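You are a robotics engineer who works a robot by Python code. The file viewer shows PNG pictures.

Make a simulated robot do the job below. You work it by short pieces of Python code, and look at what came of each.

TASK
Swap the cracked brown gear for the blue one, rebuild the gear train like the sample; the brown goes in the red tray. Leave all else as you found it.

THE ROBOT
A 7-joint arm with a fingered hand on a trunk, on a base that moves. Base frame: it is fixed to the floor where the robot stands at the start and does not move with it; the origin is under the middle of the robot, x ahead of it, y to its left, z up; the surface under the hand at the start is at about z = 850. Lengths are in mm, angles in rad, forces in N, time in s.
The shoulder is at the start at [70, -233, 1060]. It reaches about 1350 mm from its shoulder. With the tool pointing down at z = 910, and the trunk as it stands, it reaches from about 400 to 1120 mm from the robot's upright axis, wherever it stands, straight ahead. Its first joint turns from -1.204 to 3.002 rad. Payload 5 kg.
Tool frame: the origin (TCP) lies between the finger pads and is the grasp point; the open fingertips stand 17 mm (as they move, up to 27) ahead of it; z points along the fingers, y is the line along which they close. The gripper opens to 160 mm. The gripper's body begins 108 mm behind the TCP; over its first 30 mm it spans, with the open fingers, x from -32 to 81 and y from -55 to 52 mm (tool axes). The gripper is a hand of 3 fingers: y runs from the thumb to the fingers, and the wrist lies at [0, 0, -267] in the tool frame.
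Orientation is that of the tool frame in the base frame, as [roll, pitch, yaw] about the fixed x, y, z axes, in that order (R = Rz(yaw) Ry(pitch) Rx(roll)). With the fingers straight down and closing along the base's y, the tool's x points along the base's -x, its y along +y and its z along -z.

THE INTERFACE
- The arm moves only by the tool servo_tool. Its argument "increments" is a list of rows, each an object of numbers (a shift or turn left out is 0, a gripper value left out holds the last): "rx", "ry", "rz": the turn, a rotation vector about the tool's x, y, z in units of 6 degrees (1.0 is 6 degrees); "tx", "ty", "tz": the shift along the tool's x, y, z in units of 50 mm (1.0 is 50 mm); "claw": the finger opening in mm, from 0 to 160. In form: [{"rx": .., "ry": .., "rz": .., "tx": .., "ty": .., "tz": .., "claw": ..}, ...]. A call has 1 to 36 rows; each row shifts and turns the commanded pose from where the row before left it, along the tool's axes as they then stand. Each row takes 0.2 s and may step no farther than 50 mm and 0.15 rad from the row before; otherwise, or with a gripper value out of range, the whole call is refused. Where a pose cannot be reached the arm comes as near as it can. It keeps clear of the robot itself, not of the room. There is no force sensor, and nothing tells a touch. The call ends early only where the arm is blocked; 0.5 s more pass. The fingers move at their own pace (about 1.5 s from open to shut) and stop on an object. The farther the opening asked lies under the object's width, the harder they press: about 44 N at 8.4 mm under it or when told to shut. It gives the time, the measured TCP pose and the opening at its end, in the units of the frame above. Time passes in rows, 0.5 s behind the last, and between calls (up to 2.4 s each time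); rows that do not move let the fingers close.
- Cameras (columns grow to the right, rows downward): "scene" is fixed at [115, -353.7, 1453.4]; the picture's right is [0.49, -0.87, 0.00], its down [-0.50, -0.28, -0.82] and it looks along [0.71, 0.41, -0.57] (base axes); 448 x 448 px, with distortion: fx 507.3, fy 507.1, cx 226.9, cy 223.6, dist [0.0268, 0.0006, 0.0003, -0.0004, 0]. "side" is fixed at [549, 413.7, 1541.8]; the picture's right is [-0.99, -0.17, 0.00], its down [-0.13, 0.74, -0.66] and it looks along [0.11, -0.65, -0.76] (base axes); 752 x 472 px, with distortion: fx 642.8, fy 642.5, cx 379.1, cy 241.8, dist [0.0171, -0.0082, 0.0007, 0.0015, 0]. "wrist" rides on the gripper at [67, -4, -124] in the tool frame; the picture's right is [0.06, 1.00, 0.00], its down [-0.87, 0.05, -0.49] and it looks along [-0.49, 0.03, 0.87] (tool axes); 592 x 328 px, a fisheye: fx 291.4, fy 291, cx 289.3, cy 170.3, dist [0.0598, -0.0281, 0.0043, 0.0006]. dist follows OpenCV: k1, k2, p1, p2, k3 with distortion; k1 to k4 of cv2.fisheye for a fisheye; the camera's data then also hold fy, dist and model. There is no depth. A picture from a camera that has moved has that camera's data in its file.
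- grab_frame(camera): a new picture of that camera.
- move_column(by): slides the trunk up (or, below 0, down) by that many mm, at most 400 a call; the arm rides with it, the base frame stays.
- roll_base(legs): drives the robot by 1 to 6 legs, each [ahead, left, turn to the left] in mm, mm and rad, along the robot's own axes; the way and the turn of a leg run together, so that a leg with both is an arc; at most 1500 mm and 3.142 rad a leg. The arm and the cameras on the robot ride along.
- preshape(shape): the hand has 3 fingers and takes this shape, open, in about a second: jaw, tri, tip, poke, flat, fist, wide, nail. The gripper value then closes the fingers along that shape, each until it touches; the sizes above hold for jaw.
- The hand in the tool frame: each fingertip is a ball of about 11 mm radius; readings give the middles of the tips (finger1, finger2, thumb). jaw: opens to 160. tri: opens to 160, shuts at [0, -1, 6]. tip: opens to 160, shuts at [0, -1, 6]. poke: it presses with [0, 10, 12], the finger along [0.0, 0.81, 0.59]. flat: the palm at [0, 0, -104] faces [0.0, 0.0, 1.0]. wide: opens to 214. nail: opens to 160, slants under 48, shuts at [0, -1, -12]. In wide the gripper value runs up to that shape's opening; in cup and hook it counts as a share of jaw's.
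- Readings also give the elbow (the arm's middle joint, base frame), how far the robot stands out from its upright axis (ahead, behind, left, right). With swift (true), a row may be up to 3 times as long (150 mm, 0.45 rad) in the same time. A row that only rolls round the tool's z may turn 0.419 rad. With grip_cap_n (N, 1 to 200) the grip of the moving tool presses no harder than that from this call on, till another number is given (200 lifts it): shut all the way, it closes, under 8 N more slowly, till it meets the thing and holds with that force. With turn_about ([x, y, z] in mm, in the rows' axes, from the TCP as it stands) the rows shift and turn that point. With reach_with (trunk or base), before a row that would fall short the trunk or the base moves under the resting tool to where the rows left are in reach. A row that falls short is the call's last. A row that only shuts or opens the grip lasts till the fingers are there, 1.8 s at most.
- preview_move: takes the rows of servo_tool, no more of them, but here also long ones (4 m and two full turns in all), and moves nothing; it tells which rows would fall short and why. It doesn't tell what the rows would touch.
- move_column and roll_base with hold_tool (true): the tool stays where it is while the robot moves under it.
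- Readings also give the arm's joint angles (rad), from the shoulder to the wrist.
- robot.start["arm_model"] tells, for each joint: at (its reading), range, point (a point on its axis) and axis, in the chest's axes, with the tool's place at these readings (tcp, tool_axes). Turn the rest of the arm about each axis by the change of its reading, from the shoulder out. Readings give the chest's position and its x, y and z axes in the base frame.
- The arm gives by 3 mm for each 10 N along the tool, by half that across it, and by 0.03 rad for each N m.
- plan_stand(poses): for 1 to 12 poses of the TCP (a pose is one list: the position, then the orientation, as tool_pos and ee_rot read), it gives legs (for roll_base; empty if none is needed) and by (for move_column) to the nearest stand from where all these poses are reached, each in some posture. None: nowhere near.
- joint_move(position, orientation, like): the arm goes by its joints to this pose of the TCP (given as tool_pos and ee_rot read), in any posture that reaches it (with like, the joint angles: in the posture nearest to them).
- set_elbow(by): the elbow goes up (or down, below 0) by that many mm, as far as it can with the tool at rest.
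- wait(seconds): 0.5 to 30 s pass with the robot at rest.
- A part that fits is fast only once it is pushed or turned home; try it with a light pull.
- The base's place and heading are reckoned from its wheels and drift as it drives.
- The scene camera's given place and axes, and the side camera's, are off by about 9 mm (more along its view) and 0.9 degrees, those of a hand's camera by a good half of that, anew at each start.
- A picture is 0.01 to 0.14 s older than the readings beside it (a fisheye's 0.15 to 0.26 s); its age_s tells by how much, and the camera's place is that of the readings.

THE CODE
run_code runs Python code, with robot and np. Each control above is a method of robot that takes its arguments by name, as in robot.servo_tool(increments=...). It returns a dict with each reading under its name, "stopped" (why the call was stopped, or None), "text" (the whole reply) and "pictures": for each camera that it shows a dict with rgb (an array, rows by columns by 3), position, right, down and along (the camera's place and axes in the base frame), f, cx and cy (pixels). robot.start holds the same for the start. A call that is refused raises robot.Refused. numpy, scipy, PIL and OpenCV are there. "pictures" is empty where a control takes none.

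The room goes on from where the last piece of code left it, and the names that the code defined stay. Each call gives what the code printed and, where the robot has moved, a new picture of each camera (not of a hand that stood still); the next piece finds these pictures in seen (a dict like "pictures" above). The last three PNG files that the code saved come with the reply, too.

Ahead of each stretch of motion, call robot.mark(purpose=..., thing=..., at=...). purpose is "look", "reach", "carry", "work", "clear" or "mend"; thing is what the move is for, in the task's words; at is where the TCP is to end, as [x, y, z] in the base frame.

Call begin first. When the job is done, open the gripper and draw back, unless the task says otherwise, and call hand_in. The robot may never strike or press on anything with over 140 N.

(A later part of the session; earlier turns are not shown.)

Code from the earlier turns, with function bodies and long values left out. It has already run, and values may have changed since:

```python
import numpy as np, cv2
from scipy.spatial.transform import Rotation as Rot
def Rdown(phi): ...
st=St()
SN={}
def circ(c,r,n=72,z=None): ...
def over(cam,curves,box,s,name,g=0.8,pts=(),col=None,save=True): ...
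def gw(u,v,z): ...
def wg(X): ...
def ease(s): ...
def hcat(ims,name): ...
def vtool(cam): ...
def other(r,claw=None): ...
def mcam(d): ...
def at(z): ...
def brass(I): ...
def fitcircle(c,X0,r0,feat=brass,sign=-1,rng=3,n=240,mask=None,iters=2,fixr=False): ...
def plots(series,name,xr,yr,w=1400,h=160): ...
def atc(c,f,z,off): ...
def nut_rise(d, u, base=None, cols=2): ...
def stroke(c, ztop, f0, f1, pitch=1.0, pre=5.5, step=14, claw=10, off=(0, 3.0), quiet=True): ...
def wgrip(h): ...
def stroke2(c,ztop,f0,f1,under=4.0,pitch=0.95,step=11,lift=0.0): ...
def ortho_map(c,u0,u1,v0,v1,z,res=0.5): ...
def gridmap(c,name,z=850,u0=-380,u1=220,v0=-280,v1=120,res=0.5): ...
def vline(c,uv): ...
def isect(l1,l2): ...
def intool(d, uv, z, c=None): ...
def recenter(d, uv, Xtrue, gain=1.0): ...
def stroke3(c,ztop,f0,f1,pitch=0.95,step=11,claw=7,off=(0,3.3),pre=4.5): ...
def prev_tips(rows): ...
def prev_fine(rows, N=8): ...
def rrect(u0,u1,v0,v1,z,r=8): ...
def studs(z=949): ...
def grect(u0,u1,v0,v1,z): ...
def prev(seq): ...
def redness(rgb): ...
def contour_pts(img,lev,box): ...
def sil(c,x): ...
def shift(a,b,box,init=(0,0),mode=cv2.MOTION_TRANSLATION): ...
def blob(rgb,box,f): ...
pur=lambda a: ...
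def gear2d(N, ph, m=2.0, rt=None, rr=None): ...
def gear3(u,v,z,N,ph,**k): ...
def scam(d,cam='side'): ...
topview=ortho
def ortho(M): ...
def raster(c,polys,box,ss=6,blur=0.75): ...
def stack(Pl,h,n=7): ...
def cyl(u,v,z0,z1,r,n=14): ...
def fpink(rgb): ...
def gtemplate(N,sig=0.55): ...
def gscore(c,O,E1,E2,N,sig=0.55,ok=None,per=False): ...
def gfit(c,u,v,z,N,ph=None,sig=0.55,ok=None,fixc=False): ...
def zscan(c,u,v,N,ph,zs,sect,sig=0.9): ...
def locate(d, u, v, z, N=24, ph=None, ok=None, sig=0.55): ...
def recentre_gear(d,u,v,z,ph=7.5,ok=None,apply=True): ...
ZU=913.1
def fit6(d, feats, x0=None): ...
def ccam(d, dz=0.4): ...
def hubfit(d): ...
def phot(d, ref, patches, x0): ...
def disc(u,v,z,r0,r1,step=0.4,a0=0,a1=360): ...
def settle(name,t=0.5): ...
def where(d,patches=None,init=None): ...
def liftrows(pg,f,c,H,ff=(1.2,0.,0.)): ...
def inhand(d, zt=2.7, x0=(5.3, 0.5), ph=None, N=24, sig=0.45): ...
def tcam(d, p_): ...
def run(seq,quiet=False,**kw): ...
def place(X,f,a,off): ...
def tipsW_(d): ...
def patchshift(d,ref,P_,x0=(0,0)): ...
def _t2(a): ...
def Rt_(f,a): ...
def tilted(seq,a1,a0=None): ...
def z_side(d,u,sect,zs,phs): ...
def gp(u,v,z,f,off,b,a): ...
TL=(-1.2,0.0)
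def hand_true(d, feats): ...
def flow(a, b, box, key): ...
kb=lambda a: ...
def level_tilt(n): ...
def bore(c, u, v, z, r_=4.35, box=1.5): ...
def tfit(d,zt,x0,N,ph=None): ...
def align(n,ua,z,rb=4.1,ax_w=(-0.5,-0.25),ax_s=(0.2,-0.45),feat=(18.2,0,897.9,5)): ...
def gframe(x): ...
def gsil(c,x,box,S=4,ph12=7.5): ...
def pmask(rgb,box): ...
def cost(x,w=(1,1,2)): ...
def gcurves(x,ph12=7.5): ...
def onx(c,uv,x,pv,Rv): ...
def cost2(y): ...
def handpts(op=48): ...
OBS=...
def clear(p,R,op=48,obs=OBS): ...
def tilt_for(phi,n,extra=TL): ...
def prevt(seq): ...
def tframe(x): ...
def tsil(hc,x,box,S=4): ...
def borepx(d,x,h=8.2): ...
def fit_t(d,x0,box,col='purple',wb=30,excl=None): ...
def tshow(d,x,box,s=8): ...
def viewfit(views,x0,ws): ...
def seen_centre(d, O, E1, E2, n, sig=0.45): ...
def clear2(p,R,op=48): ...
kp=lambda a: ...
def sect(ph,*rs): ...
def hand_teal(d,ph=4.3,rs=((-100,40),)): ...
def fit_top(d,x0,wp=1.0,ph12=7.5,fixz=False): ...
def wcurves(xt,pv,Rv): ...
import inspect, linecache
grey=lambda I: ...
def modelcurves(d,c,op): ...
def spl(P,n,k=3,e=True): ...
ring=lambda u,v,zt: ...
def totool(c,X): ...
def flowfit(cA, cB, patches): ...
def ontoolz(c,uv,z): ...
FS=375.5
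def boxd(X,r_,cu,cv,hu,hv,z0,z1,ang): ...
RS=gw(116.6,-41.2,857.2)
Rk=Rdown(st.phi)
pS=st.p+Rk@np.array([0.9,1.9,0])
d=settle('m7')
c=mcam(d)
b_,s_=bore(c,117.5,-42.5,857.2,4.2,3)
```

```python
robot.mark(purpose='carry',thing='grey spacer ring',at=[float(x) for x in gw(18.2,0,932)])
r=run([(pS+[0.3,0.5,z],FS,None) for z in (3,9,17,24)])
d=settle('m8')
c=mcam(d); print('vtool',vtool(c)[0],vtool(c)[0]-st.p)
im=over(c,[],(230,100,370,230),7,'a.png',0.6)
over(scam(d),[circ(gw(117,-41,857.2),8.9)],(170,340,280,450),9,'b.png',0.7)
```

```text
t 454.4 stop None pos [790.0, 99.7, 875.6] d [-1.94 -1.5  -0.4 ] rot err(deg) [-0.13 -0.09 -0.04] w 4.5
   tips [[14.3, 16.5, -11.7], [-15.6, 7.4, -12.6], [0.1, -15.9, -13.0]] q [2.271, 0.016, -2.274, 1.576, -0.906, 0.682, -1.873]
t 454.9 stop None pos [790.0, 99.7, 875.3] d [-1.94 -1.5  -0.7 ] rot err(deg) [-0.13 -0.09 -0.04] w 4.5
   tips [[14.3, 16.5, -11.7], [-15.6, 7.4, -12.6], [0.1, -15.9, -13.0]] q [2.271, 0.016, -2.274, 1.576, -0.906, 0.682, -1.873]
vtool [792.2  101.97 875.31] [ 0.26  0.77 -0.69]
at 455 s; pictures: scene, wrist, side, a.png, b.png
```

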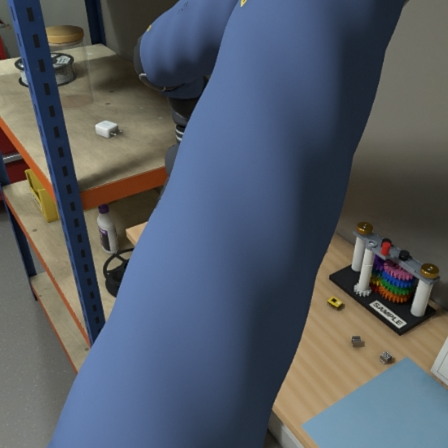

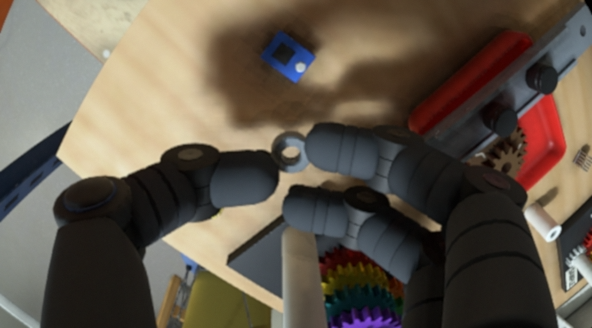

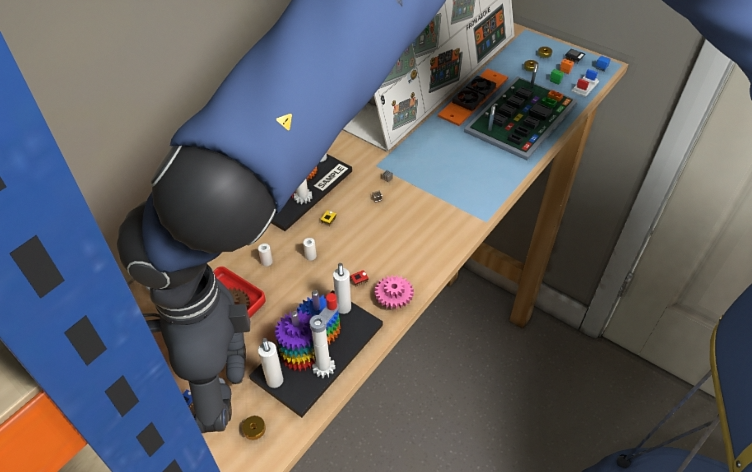

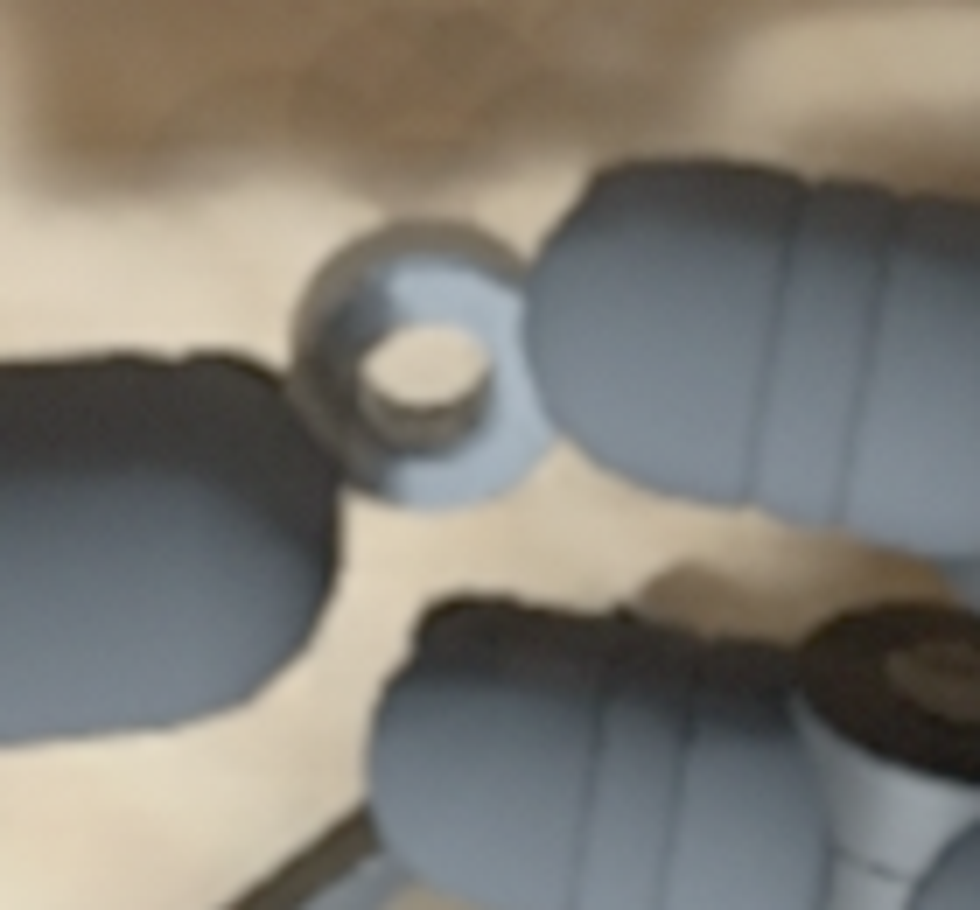

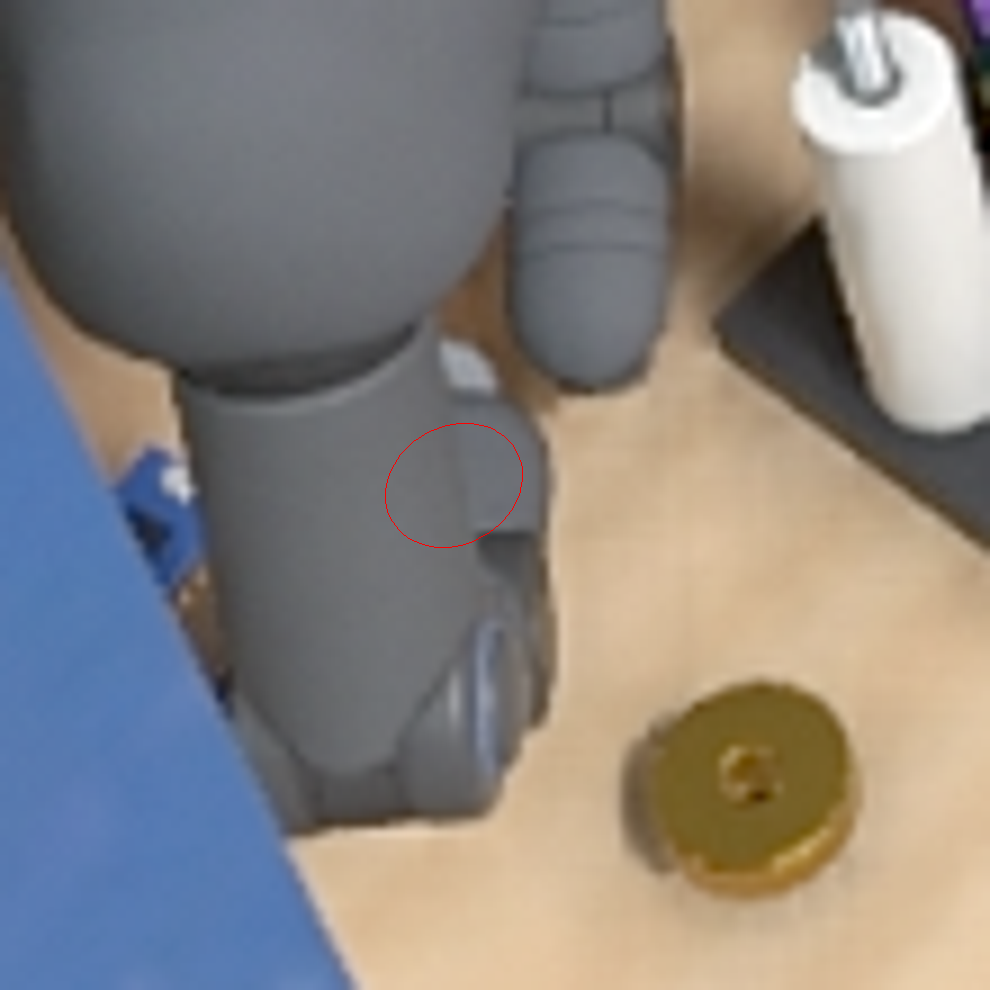

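```python
def tcirc(c,ctr,r_,tl=(0,0)):
    p,R=vtool(c); a=np.linspace(0,2*np.pi,73); Rr=Rot.from_rotvec(np.radians([tl[0],tl[1],0])).as_matrix()
    return p+(np.array(ctr)+np.stack([r_*np.cos(a),r_*np.sin(a),0*a],1)@Rr.T)@R.T
def ringcurves(c,x,y,zt=-4.8,h=7.5,ro=8.7,ri=4.3):
    return [tcirc(c,(x,y,zt),ro),tcirc(c,(x,y,zt+h),ro),tcirc(c,(x,y,zt),ri),tcirc(c,(x,y,zt+h),ri)]
over(c,ringcurves(c,7.2,0.4),(262,122,318,182),16,'a.png',0.6)
OBS['crankarm']=(5,36,8,956); OBS['blue']=(-18.2,0,26.3,905.4)
for f in range(320,441,6):
    out=[]
    for zb in (948,938,932):
        R=Rt_(f,TL); p=gw(18.2,0,zb)-R@np.array([7.2,0.4,2.7])
        o=clear2(p,R,16); o.pop('_i'); o.pop('axle1'); k=min(o,key=o.get); out.append((k,float(round(o[k],1))))
    print(f,out)
```

```text
320 [('knob', -12.6), ('knob', -12.6), ('knob', -12.6)]
326 [('knob', -9.0), ('knob', -9.0), ('knob', -9.0)]
332 [('knob', -5.6), ('knob', -5.6), ('knob', -5.6)]
338 [('knob', -2.6), ('knob', -2.6), ('knob', -2.6)]
344 [('knob', 0.0), ('knob', 0.0), ('knob', 0.0)]
350 [('knob', 2.3), ('knob', 2.3), ('axle2', 0.4)]
356 [('knob', 4.7), ('axle2', 3.3), ('axle2', -2.0)]
362 [('crank', 5.7), ('axle2', 1.8), ('axle2', -3.7)]
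368 [('crank', 3.7), ('axle2', 0.7), ('axle2', -4.8)]
374 [('crank', 1.6), ('axle2', 0.1), ('axle2', -5.7)]
380 [('crank', -0.5), ('crank', -2.5), ('axle2', -5.9)]
386 [('crank', -2.5), ('crank', -5.7), ('axle2', -5.8)]
392 [('crank', -4.1), ('crank', -9.0), ('crank', -9.0)]
398 [('crank', -5.0), ('crank', -12.5), ('crank', -12.5)]
404 [('crank', -5.3), ('crank', -14.1), ('crank', -16.0)]
410 [('crank', -5.3), ('crank', -14.4), ('crank', -18.6)]
416 [('crank', -5.2), ('crank', -14.4), ('crank', -18.5)]
422 [('crank', -4.7), ('crank', -13.5), ('crank', -16.0)]
428 [('crank', -3.9), ('crank', -12.1), ('crankarm', -15.8)]
434 [('knob', -6.9), ('crankarm', -11.4), ('crankarm', -15.9)]
440 [('knob', -11.3), ('knob', -11.3), ('crankarm', -15.5)]
at 455 s; pictures: a.png
```

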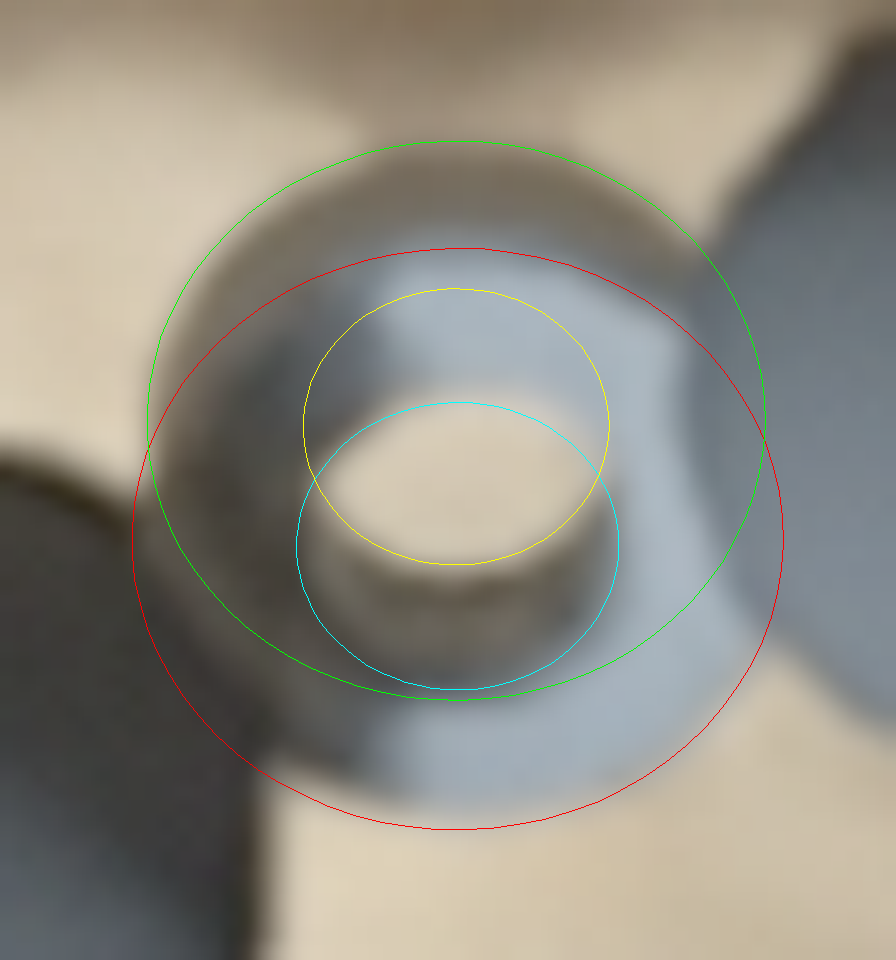

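```python
FA=358.0; OFFR=np.array([7.5,0.5,2.4])
pH=place(gw(18.2,0,949.5),FA,TL,OFFR)-np.array([-0.7,0.5,0.5])
p0=st.p.copy()
P=[p0,p0+[0,0,50],gw(108,-34,965),gw(75,-20,980),gw(28,2,980),pH+[0,0,18],pH]
Q=spl(P,14); seq=[(q,st.phi+(FA-st.phi)*ease((i-2)/8),None) for i,q in enumerate(Q)]
for row in seq:
    o=clear2(row[0],Rt_(row[1],TL),10); o.pop('_i'); k=sorted(o,key=o.get)[:2]
    print(np.round(wg(row[0]),1),round(row[1]),[(a,float(round(o[a],1))) for a in k])
r=run(seq)
d=settle('m9')
pv=hand_true(d,[(18.2,0,ZU,-0.25)]); c=tcam(d,pv); print('true',pv,pv-st.p,vtool(mcam(d))[0]-st.p)
print('tip in tool',totool(c,gw(18.2,0,943)))
over(c,ringcurves(c,7.5,0.5,h=7.2)+[circ(gw(18.2,0,943),2),circ(gw(18.2,0,941),4),circ(gw(18.2,0,921.3),4)],(250,105,330,195),11,'a.png',0.6)
over(scam(d),[circ(gw(18.2,0,943),2),circ(gw(18.2,0,941),4)]+ringcurves(c,7.5,0.5,h=7.2)[:2],(245,265,345,365),9,'b.png',0.7)
```

```text
[112.4 -36.3 884.7] 376 [('pillarA', 22.4), ('bcorner', 26.0)]
[112.3 -36.2 896.1] 376 [('pillarA', 22.2), ('studA', 29.2)]
[111.9 -36.  909.8] 376 [('pillarA', 21.9), ('studA', 28.9)]
[111.1 -35.6 925.1] 374 [('pillarA', 21.4), ('studA', 27.6)]
[108.9 -34.6 941.7] 372 [('studA', 25.3), ('pillarA', 26.5)]
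[103.4 -32.1 958.2] 369 [('studA', 25.9), ('pillarA', 35.0)]
[ 91.7 -27.  970.7] 367 [('studA', 27.3), ('pillarA', 40.7)]
[ 76.2 -20.2 976.8] 364 [('studA', 27.9), ('pillarA', 45.2)]
[ 60.2 -13.  979.1] 362 [('studA', 29.6), ('crank', 40.2)]
[ 45.   -6.1 979.1] 359 [('studA', 30.6), ('crank', 31.5)]
[ 31.1   0.1 976.9] 358 [('knob', 20.5), ('crank', 23.8)]
[ 20.2   4.5 970.5] 358 [('knob', 9.8), ('crankarm', 18.4)]
[ 16.1   6.  960.1] 358 [('knob', 5.4), ('crank', 11.6)]
[ 15.4   6.2 951.4] 358 [('knob', 5.1), ('crank', 7.3)]
t 458.1 stop None pos [708.2, 31.0, 951.1] d [-2.14 -2.7  -0.3 ] rot err(deg) [-0.21 -0.05  0.36] w 4.5
   tips [[14.3, 16.5, -11.7], [-15.6, 7.4, -12.6], [0.1, -15.9, -13.0]] q [2.389, 0.192, -2.173, 1.805, -1.012, 0.684, -1.557]
t 458.6 stop None pos [708.2, 30.9, 951.4] d [-2.14 -2.8  -0.  ] rot err(deg) [-0.09 -0.05  0.36] w 4.5
   tips [[14.3, 16.5, -11.7], [-15.6, 7.4, -12.6], [0.1, -15.9, -13.0]] q [2.389, 0.192, -2.173, 1.805, -1.012, 0.684, -1.557]
true [709.45  33.73 950.69] [-0.89  0.04 -0.71] [-1.02 -0.3  -0.71]
tip in tool [[ 7.62 -0.1   7.7 ]]
at 459 s; pictures: scene, wrist, side, a.png, b.png
```

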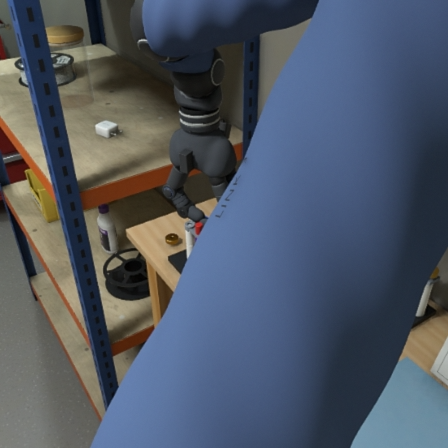

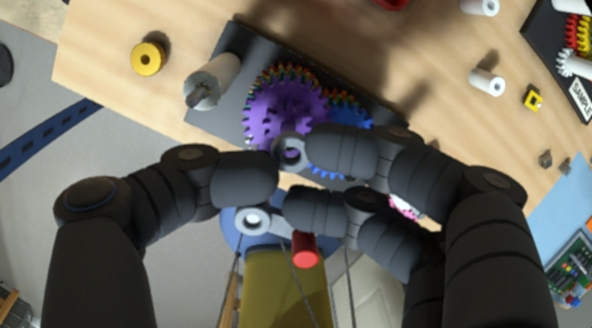

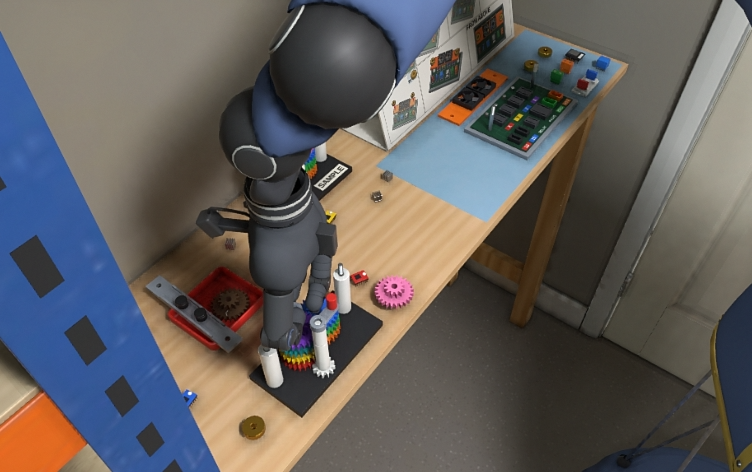

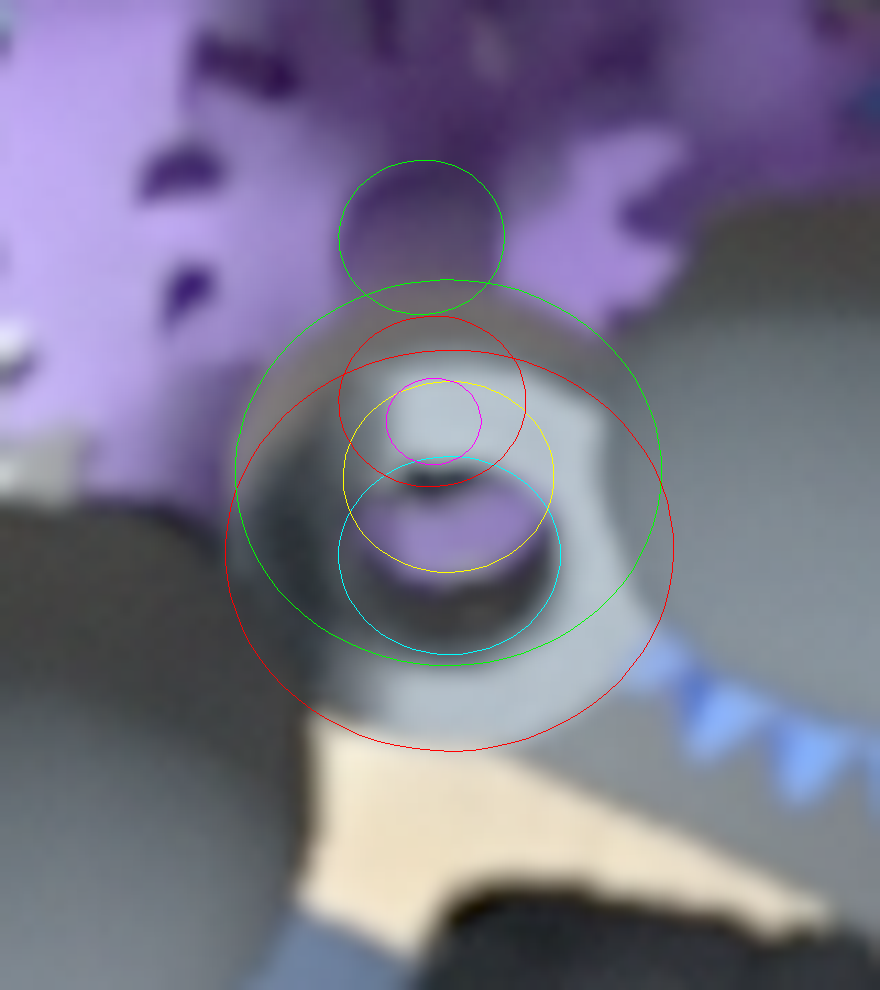

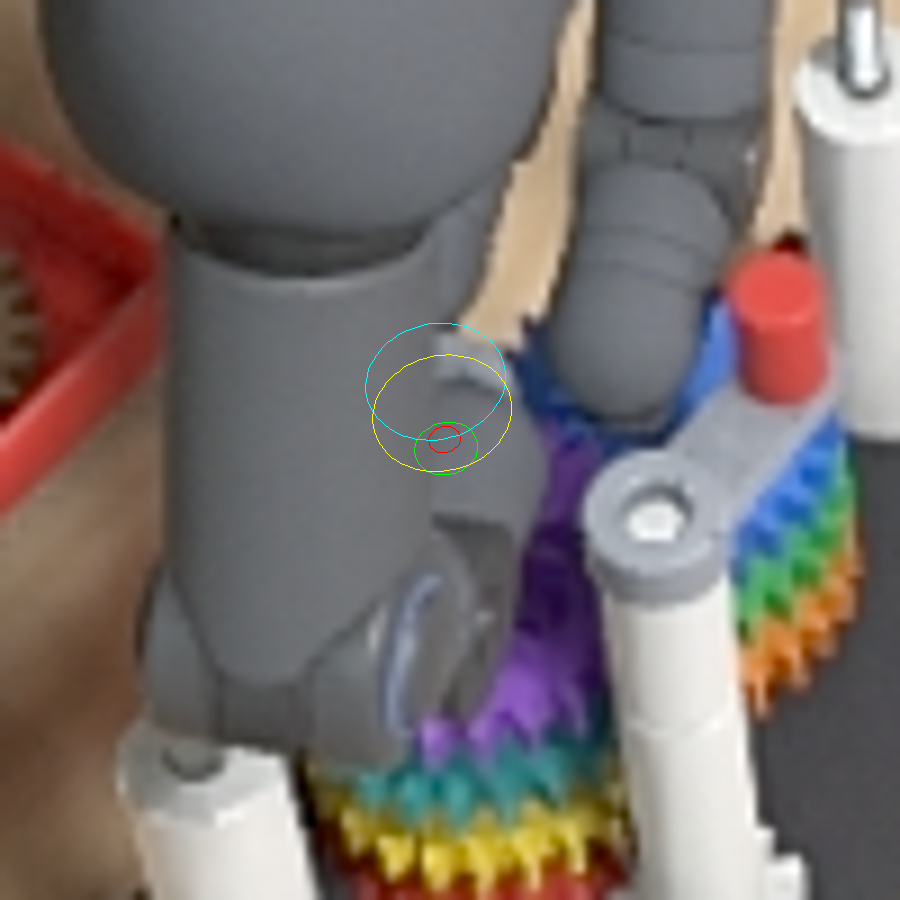

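```python
Rk=Rdown(st.phi); pI=st.p+Rk@np.array([0.,-0.45,0]); z0=st.p[2]
r=run([(np.r_[pI[:2],z0-dz],FA,None) for dz in (1.5,3.2,4.8,6.2,7.6)])
d=settle('n0')
pv=hand_true(d,[(18.2,0,ZU,-0.25)]); c=tcam(d,pv); print('true',pv,pv-st.p,vtool(mcam(d))[0]-st.p)
print('tip in tool',totool(c,gw(18.2,0,943)))
a=over(c,ringcurves(c,7.4,0.5,h=7.2)+[circ(gw(18.2,0,943),2),circ(gw(18.2,0,941),4)],(250,105,330,195),11,'a.png',0.6,save=False)
hcat([a,over(c,[],(250,105,330,195),11,'a.png',0.6,save=False)],'a.png')
```

```text
t 459.9 stop None pos [708.6, 33.3, 944.2] d [-1.74 -0.8   0.4 ] rot err(deg) [-0.26 -0.05  0.25] w 4.8
   tips [[14.4, 15.1, -10.9], [-15.6, 7.4, -12.6], [0.1, -15.9, -13.0]] q [2.381, 0.19, -2.175, 1.806, -1.009, 0.674, -1.553]
t 460.4 stop None pos [708.6, 33.4, 944.2] d [-1.74 -0.7   0.4 ] rot err(deg) [-0.26 -0.05  0.25] w 4.8
   tips [[14.4, 15.1, -10.9], [-15.6, 7.4, -12.6], [0.1, -15.9, -13.0]] q [2.381, 0.19, -2.173, 1.806, -1.009, 0.674, -1.553]
true [709.37  34.7  943.73] [-0.97  0.6  -0.07] [-1.17  0.54 -0.07]
tip in tool [[7.74 1.03 0.74]]
at 460 s; pictures: scene, wrist, side, a.png
```

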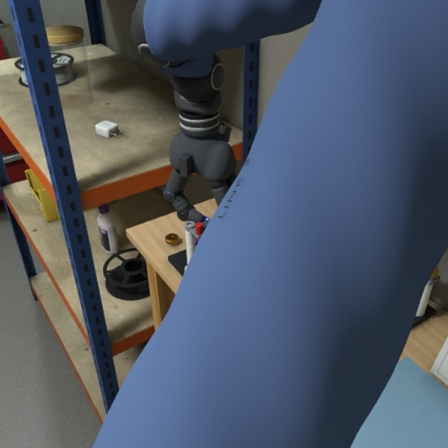

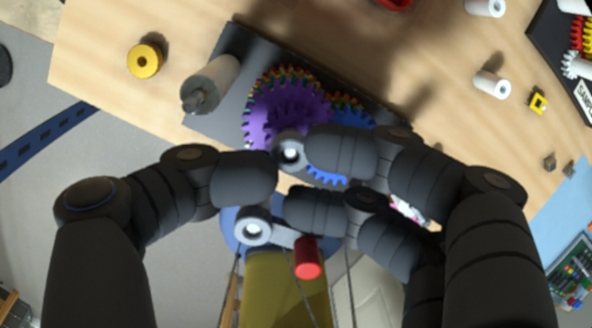

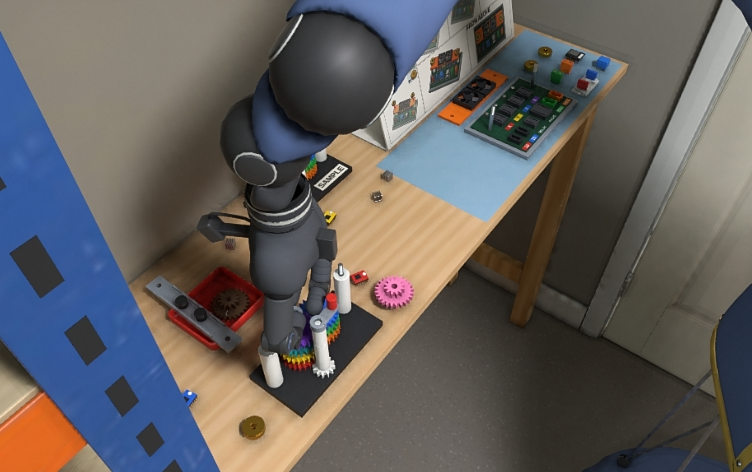

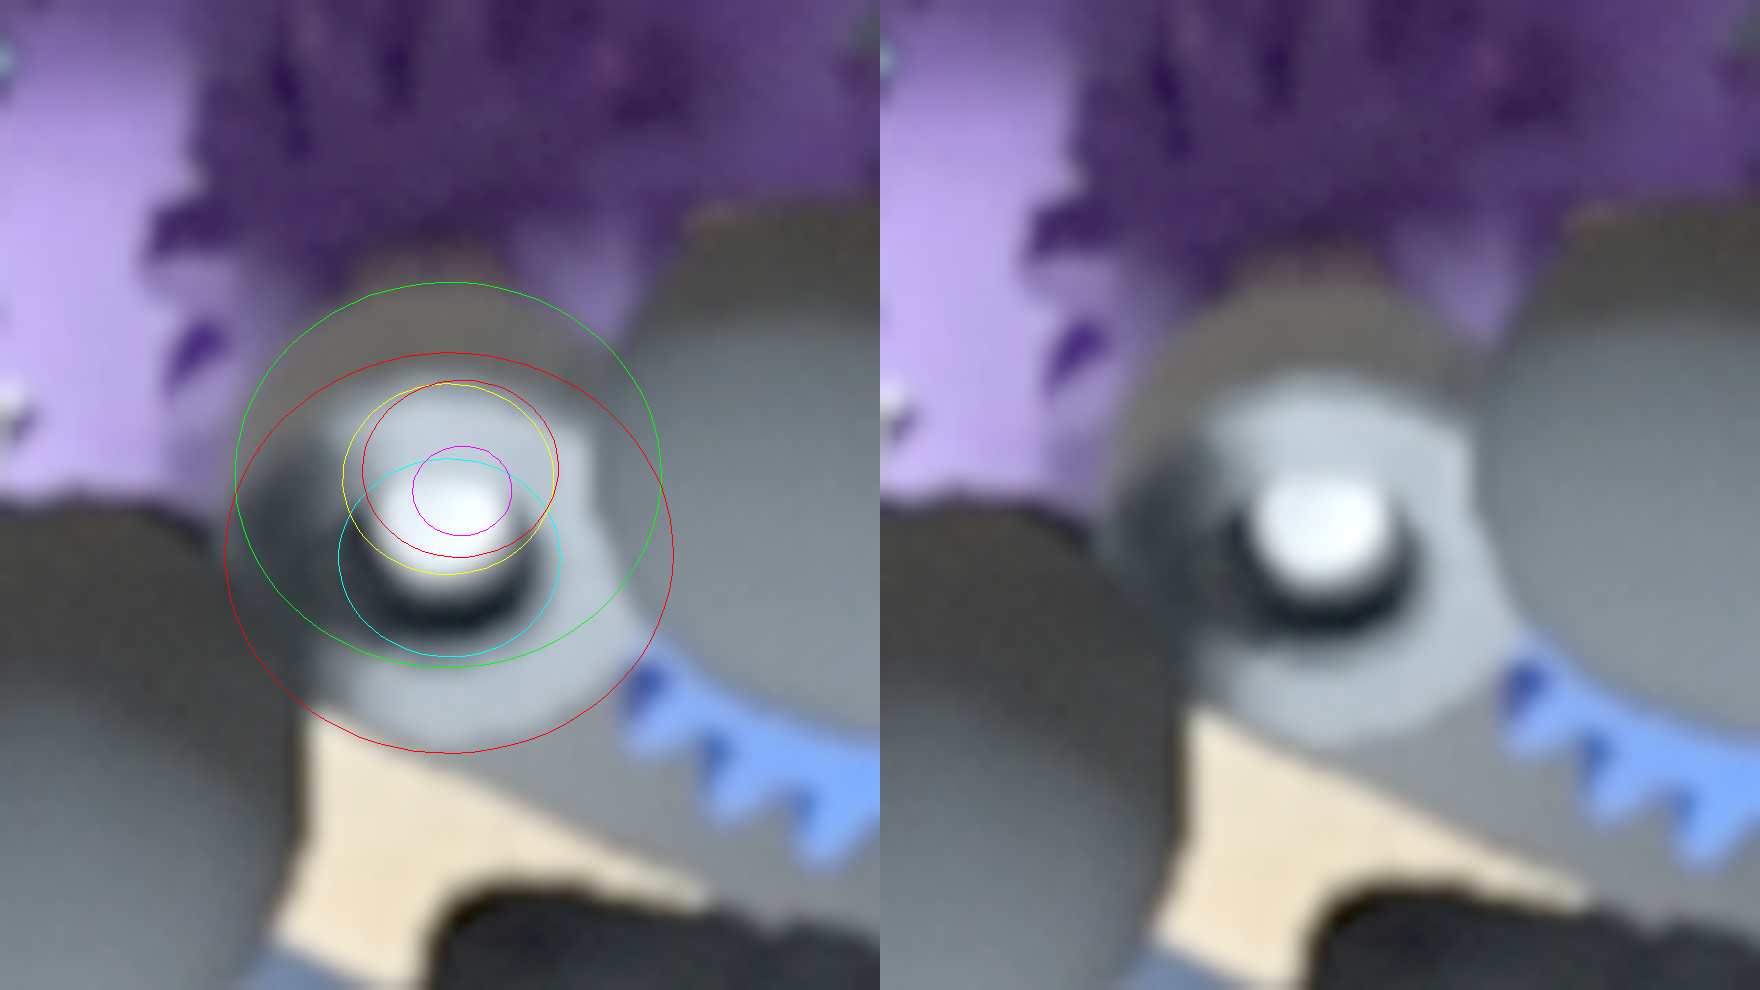

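```python
z0=st.p[2]
r=run([(np.r_[pI[:2],z0-dz],FA,None) for dz in (1.5,3.2,5.0)])
d=settle('n1')
pv=hand_true(d,[(18.2,0,ZU,-0.25)]); c=tcam(d,pv); print('true',pv,pv-st.p,vtool(mcam(d))[0]-st.p)
print('tip in tool',totool(c,gw(18.2,0,943)))
a=over(c,ringcurves(c,7.4,0.5,h=7.2)+[circ(gw(18.2,0,943),2),circ(gw(18.2,0,941),4)],(250,105,330,195),11,'a.png',0.6,save=False)
hcat([a,over(c,[],(250,105,330,195),11,'a.png',0.6,save=False)],'a.png')
```

```text
t 461.3 stop None pos [708.9, 33.5, 938.1] d [-1.44 -0.6  -0.7 ] rot err(deg) [-0.21 -0.05  0.31] w 5.3
   tips [[14.8, 14.5, -12.0], [-15.6, 7.4, -12.6], [0.1, -15.9, -13.0]] q [2.375, 0.192, -2.175, 1.812, -1.007, 0.665, -1.548]
t 461.8 stop None pos [708.9, 33.5, 938.1] d [-1.44 -0.6  -0.7 ] rot err(deg) [-0.21 -0.05  0.31] w 5.3
   tips [[14.8, 14.5, -12.0], [-15.6, 7.4, -12.6], [0.1, -15.9, -13.0]] q [2.375, 0.192, -2.175, 1.812, -1.007, 0.665, -1.548]
true [708.14  33.6  938.25] [-2.2  -0.5  -0.55] [ 0.15 -0.46 -0.55]
tip in tool [[ 8.94  0.02 -4.74]]
at 462 s; pictures: scene, wrist, side, a.png
```

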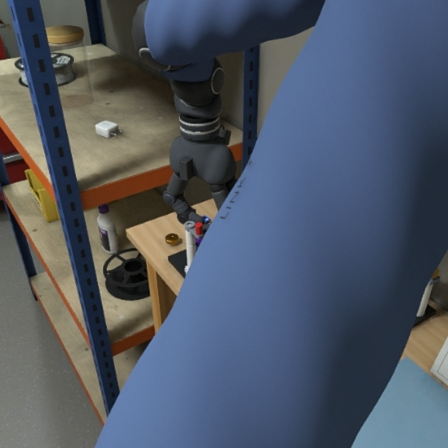

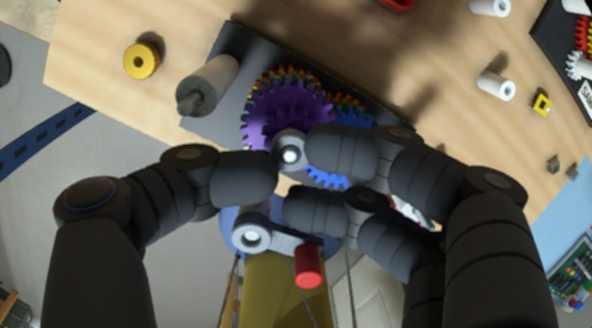

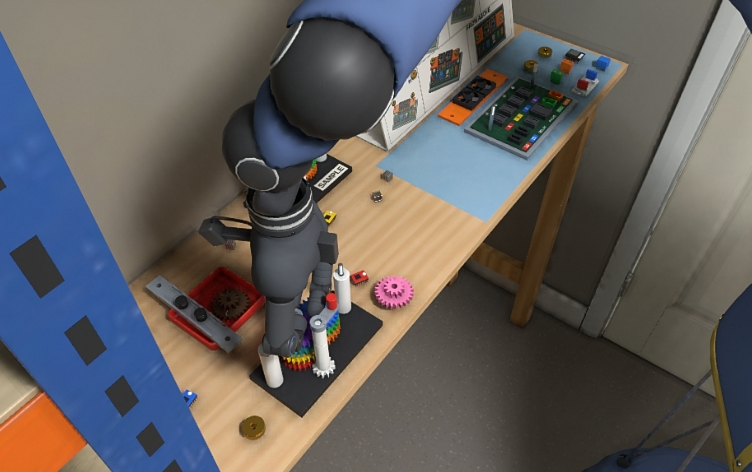

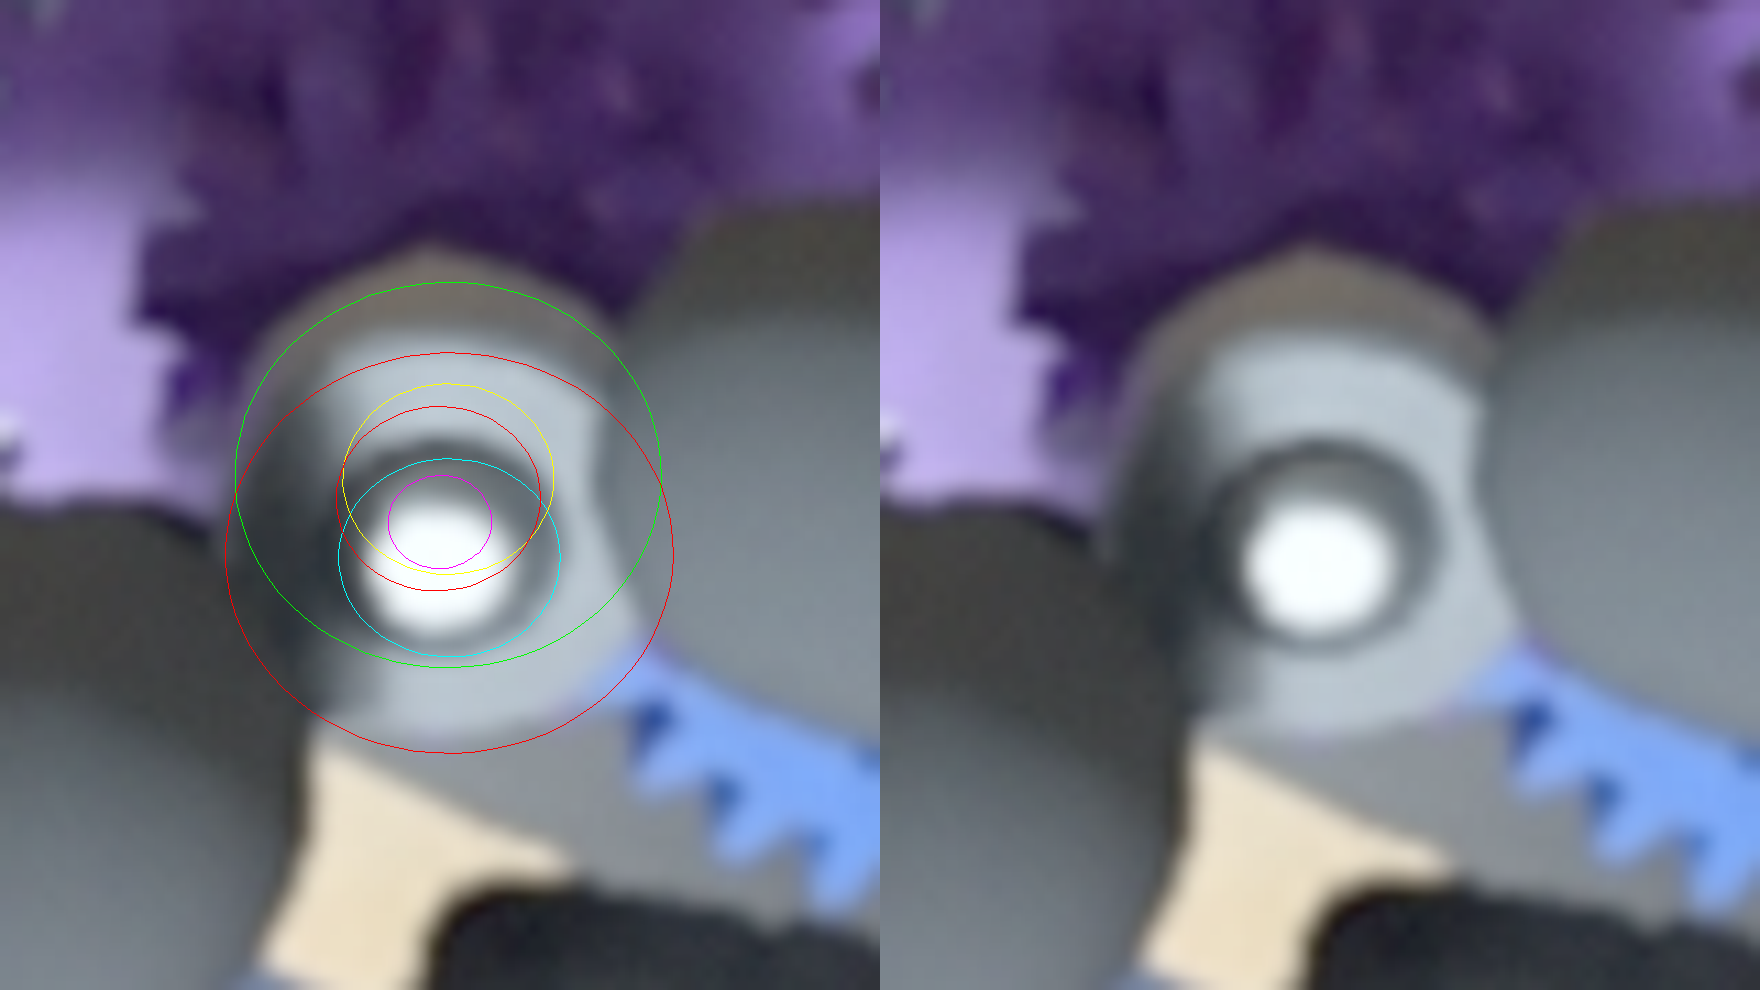

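```python
robot.mark(purpose='clear',thing='grey spacer ring',at=[float(x) for x in st.p])
r=run([(st.p,FA,15)],grip_cap_n=200)
d=settle('n2')
c=mcam(d)
a=over(c,[circ(gw(18.2,0,929),8.7),circ(gw(18.2,0,921.3),8.7),circ(gw(18.2,0,943),2)],(240,85,340,195),9,'a.png',0.6)
for n in ['j0','j1','j2','j3','j4','j5','j6','j7','j8','j9','k0','k1']:
    x=SN[n]; print(n,round(x['cmd'][2],1),np.round(wg(x['cmd'][0]),1),x['r']['width'])
keys=[k for k in linecache.cache if k.startswith('code')]
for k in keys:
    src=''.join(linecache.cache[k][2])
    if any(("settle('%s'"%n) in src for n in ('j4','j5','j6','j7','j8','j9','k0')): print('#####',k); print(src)
```

```text
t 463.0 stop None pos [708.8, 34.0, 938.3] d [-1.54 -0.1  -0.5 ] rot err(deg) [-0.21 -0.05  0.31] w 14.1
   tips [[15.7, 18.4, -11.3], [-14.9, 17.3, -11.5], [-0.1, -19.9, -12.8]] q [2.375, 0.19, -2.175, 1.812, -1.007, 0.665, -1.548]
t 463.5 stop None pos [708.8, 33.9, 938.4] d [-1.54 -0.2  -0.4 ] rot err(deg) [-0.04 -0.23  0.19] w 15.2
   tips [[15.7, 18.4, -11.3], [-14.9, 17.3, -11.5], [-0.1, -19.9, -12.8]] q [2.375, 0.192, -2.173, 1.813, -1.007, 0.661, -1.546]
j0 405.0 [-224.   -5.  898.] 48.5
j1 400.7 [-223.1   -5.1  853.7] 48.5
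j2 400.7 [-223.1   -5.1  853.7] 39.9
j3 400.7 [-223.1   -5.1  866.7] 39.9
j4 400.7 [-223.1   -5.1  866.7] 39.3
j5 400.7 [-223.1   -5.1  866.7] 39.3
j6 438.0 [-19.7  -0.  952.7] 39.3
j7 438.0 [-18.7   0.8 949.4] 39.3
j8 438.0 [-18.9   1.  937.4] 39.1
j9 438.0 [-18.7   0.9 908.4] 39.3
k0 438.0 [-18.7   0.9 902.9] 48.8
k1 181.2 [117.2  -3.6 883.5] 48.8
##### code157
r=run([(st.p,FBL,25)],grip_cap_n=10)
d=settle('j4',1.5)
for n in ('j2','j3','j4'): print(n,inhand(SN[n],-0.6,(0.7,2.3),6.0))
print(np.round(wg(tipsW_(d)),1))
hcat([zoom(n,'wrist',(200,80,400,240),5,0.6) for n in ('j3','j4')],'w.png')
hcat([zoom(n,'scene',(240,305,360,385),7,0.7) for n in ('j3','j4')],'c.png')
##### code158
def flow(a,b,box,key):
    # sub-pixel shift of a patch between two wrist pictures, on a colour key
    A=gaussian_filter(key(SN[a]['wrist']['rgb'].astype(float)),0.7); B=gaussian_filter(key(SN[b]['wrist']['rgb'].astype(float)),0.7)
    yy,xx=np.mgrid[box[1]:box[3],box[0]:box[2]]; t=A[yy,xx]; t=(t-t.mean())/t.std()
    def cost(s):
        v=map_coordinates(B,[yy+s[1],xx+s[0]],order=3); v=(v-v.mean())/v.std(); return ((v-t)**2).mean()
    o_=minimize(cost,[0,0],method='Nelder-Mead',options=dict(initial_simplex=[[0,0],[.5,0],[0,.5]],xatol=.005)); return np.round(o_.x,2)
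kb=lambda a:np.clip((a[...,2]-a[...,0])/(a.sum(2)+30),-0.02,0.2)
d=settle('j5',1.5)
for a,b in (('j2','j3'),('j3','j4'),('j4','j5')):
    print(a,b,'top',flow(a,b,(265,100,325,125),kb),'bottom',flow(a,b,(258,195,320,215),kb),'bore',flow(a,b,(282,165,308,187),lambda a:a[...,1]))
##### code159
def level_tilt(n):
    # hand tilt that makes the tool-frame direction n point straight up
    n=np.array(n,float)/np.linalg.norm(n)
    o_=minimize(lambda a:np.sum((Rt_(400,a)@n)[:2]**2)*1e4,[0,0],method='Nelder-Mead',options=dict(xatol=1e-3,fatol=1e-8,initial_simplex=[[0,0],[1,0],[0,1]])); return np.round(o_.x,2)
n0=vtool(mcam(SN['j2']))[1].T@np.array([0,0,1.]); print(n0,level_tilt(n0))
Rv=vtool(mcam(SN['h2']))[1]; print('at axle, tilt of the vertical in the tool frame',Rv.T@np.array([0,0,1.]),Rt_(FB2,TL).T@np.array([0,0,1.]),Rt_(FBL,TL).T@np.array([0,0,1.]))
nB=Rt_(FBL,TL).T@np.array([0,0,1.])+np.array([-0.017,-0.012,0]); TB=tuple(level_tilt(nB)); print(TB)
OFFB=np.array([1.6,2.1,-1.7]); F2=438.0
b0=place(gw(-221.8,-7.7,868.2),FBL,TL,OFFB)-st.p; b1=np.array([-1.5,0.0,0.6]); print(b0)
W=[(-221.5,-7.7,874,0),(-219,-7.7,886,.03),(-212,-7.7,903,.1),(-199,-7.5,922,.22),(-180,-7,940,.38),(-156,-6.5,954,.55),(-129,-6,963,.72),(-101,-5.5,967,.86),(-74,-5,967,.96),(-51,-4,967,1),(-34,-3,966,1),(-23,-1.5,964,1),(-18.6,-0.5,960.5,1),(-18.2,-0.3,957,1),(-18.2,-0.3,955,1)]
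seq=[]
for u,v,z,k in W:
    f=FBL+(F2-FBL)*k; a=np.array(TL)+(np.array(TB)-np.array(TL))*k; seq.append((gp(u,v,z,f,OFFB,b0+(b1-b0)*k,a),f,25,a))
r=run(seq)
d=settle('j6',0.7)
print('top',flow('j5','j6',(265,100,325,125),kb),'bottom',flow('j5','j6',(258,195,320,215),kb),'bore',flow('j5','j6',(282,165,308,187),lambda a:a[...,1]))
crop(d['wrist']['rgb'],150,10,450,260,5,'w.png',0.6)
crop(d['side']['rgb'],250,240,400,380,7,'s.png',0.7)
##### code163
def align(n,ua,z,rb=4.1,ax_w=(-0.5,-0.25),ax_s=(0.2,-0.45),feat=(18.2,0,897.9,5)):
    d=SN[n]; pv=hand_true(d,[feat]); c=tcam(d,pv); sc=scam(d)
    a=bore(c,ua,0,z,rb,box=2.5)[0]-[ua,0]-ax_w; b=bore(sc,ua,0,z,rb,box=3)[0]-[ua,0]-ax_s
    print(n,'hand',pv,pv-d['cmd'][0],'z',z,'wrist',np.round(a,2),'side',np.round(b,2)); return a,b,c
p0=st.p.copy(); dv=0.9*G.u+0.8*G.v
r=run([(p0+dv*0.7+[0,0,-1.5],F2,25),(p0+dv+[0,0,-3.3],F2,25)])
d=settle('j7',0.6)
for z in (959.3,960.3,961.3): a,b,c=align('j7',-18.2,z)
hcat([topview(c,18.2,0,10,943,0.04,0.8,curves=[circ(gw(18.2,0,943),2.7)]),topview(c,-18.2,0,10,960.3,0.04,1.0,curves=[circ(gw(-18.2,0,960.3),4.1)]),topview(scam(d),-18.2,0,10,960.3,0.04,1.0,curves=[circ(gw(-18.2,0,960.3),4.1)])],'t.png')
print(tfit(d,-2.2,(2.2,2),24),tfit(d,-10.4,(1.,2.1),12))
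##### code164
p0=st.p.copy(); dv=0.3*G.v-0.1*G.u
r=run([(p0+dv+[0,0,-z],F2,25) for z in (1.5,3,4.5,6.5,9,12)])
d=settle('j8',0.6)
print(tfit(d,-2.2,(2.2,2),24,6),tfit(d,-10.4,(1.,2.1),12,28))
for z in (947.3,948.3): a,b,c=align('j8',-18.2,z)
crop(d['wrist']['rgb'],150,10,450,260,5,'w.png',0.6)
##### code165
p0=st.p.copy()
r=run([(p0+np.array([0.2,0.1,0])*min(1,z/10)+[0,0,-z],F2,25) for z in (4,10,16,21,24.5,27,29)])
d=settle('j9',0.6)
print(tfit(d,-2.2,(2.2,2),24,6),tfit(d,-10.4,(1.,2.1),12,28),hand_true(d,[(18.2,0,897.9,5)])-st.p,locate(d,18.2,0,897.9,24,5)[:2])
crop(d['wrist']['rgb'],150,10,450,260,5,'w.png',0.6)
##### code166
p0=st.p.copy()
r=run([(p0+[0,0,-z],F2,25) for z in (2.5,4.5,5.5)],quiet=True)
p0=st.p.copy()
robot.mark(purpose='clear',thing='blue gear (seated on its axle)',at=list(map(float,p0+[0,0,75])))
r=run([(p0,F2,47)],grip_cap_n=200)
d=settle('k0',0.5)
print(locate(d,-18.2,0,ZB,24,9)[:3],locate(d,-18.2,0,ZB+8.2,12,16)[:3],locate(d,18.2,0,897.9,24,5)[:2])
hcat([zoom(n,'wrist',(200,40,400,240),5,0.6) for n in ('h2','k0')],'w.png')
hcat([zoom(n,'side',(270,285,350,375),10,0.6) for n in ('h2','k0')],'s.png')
at 463 s; pictures: scene, wrist, side, a.png
```

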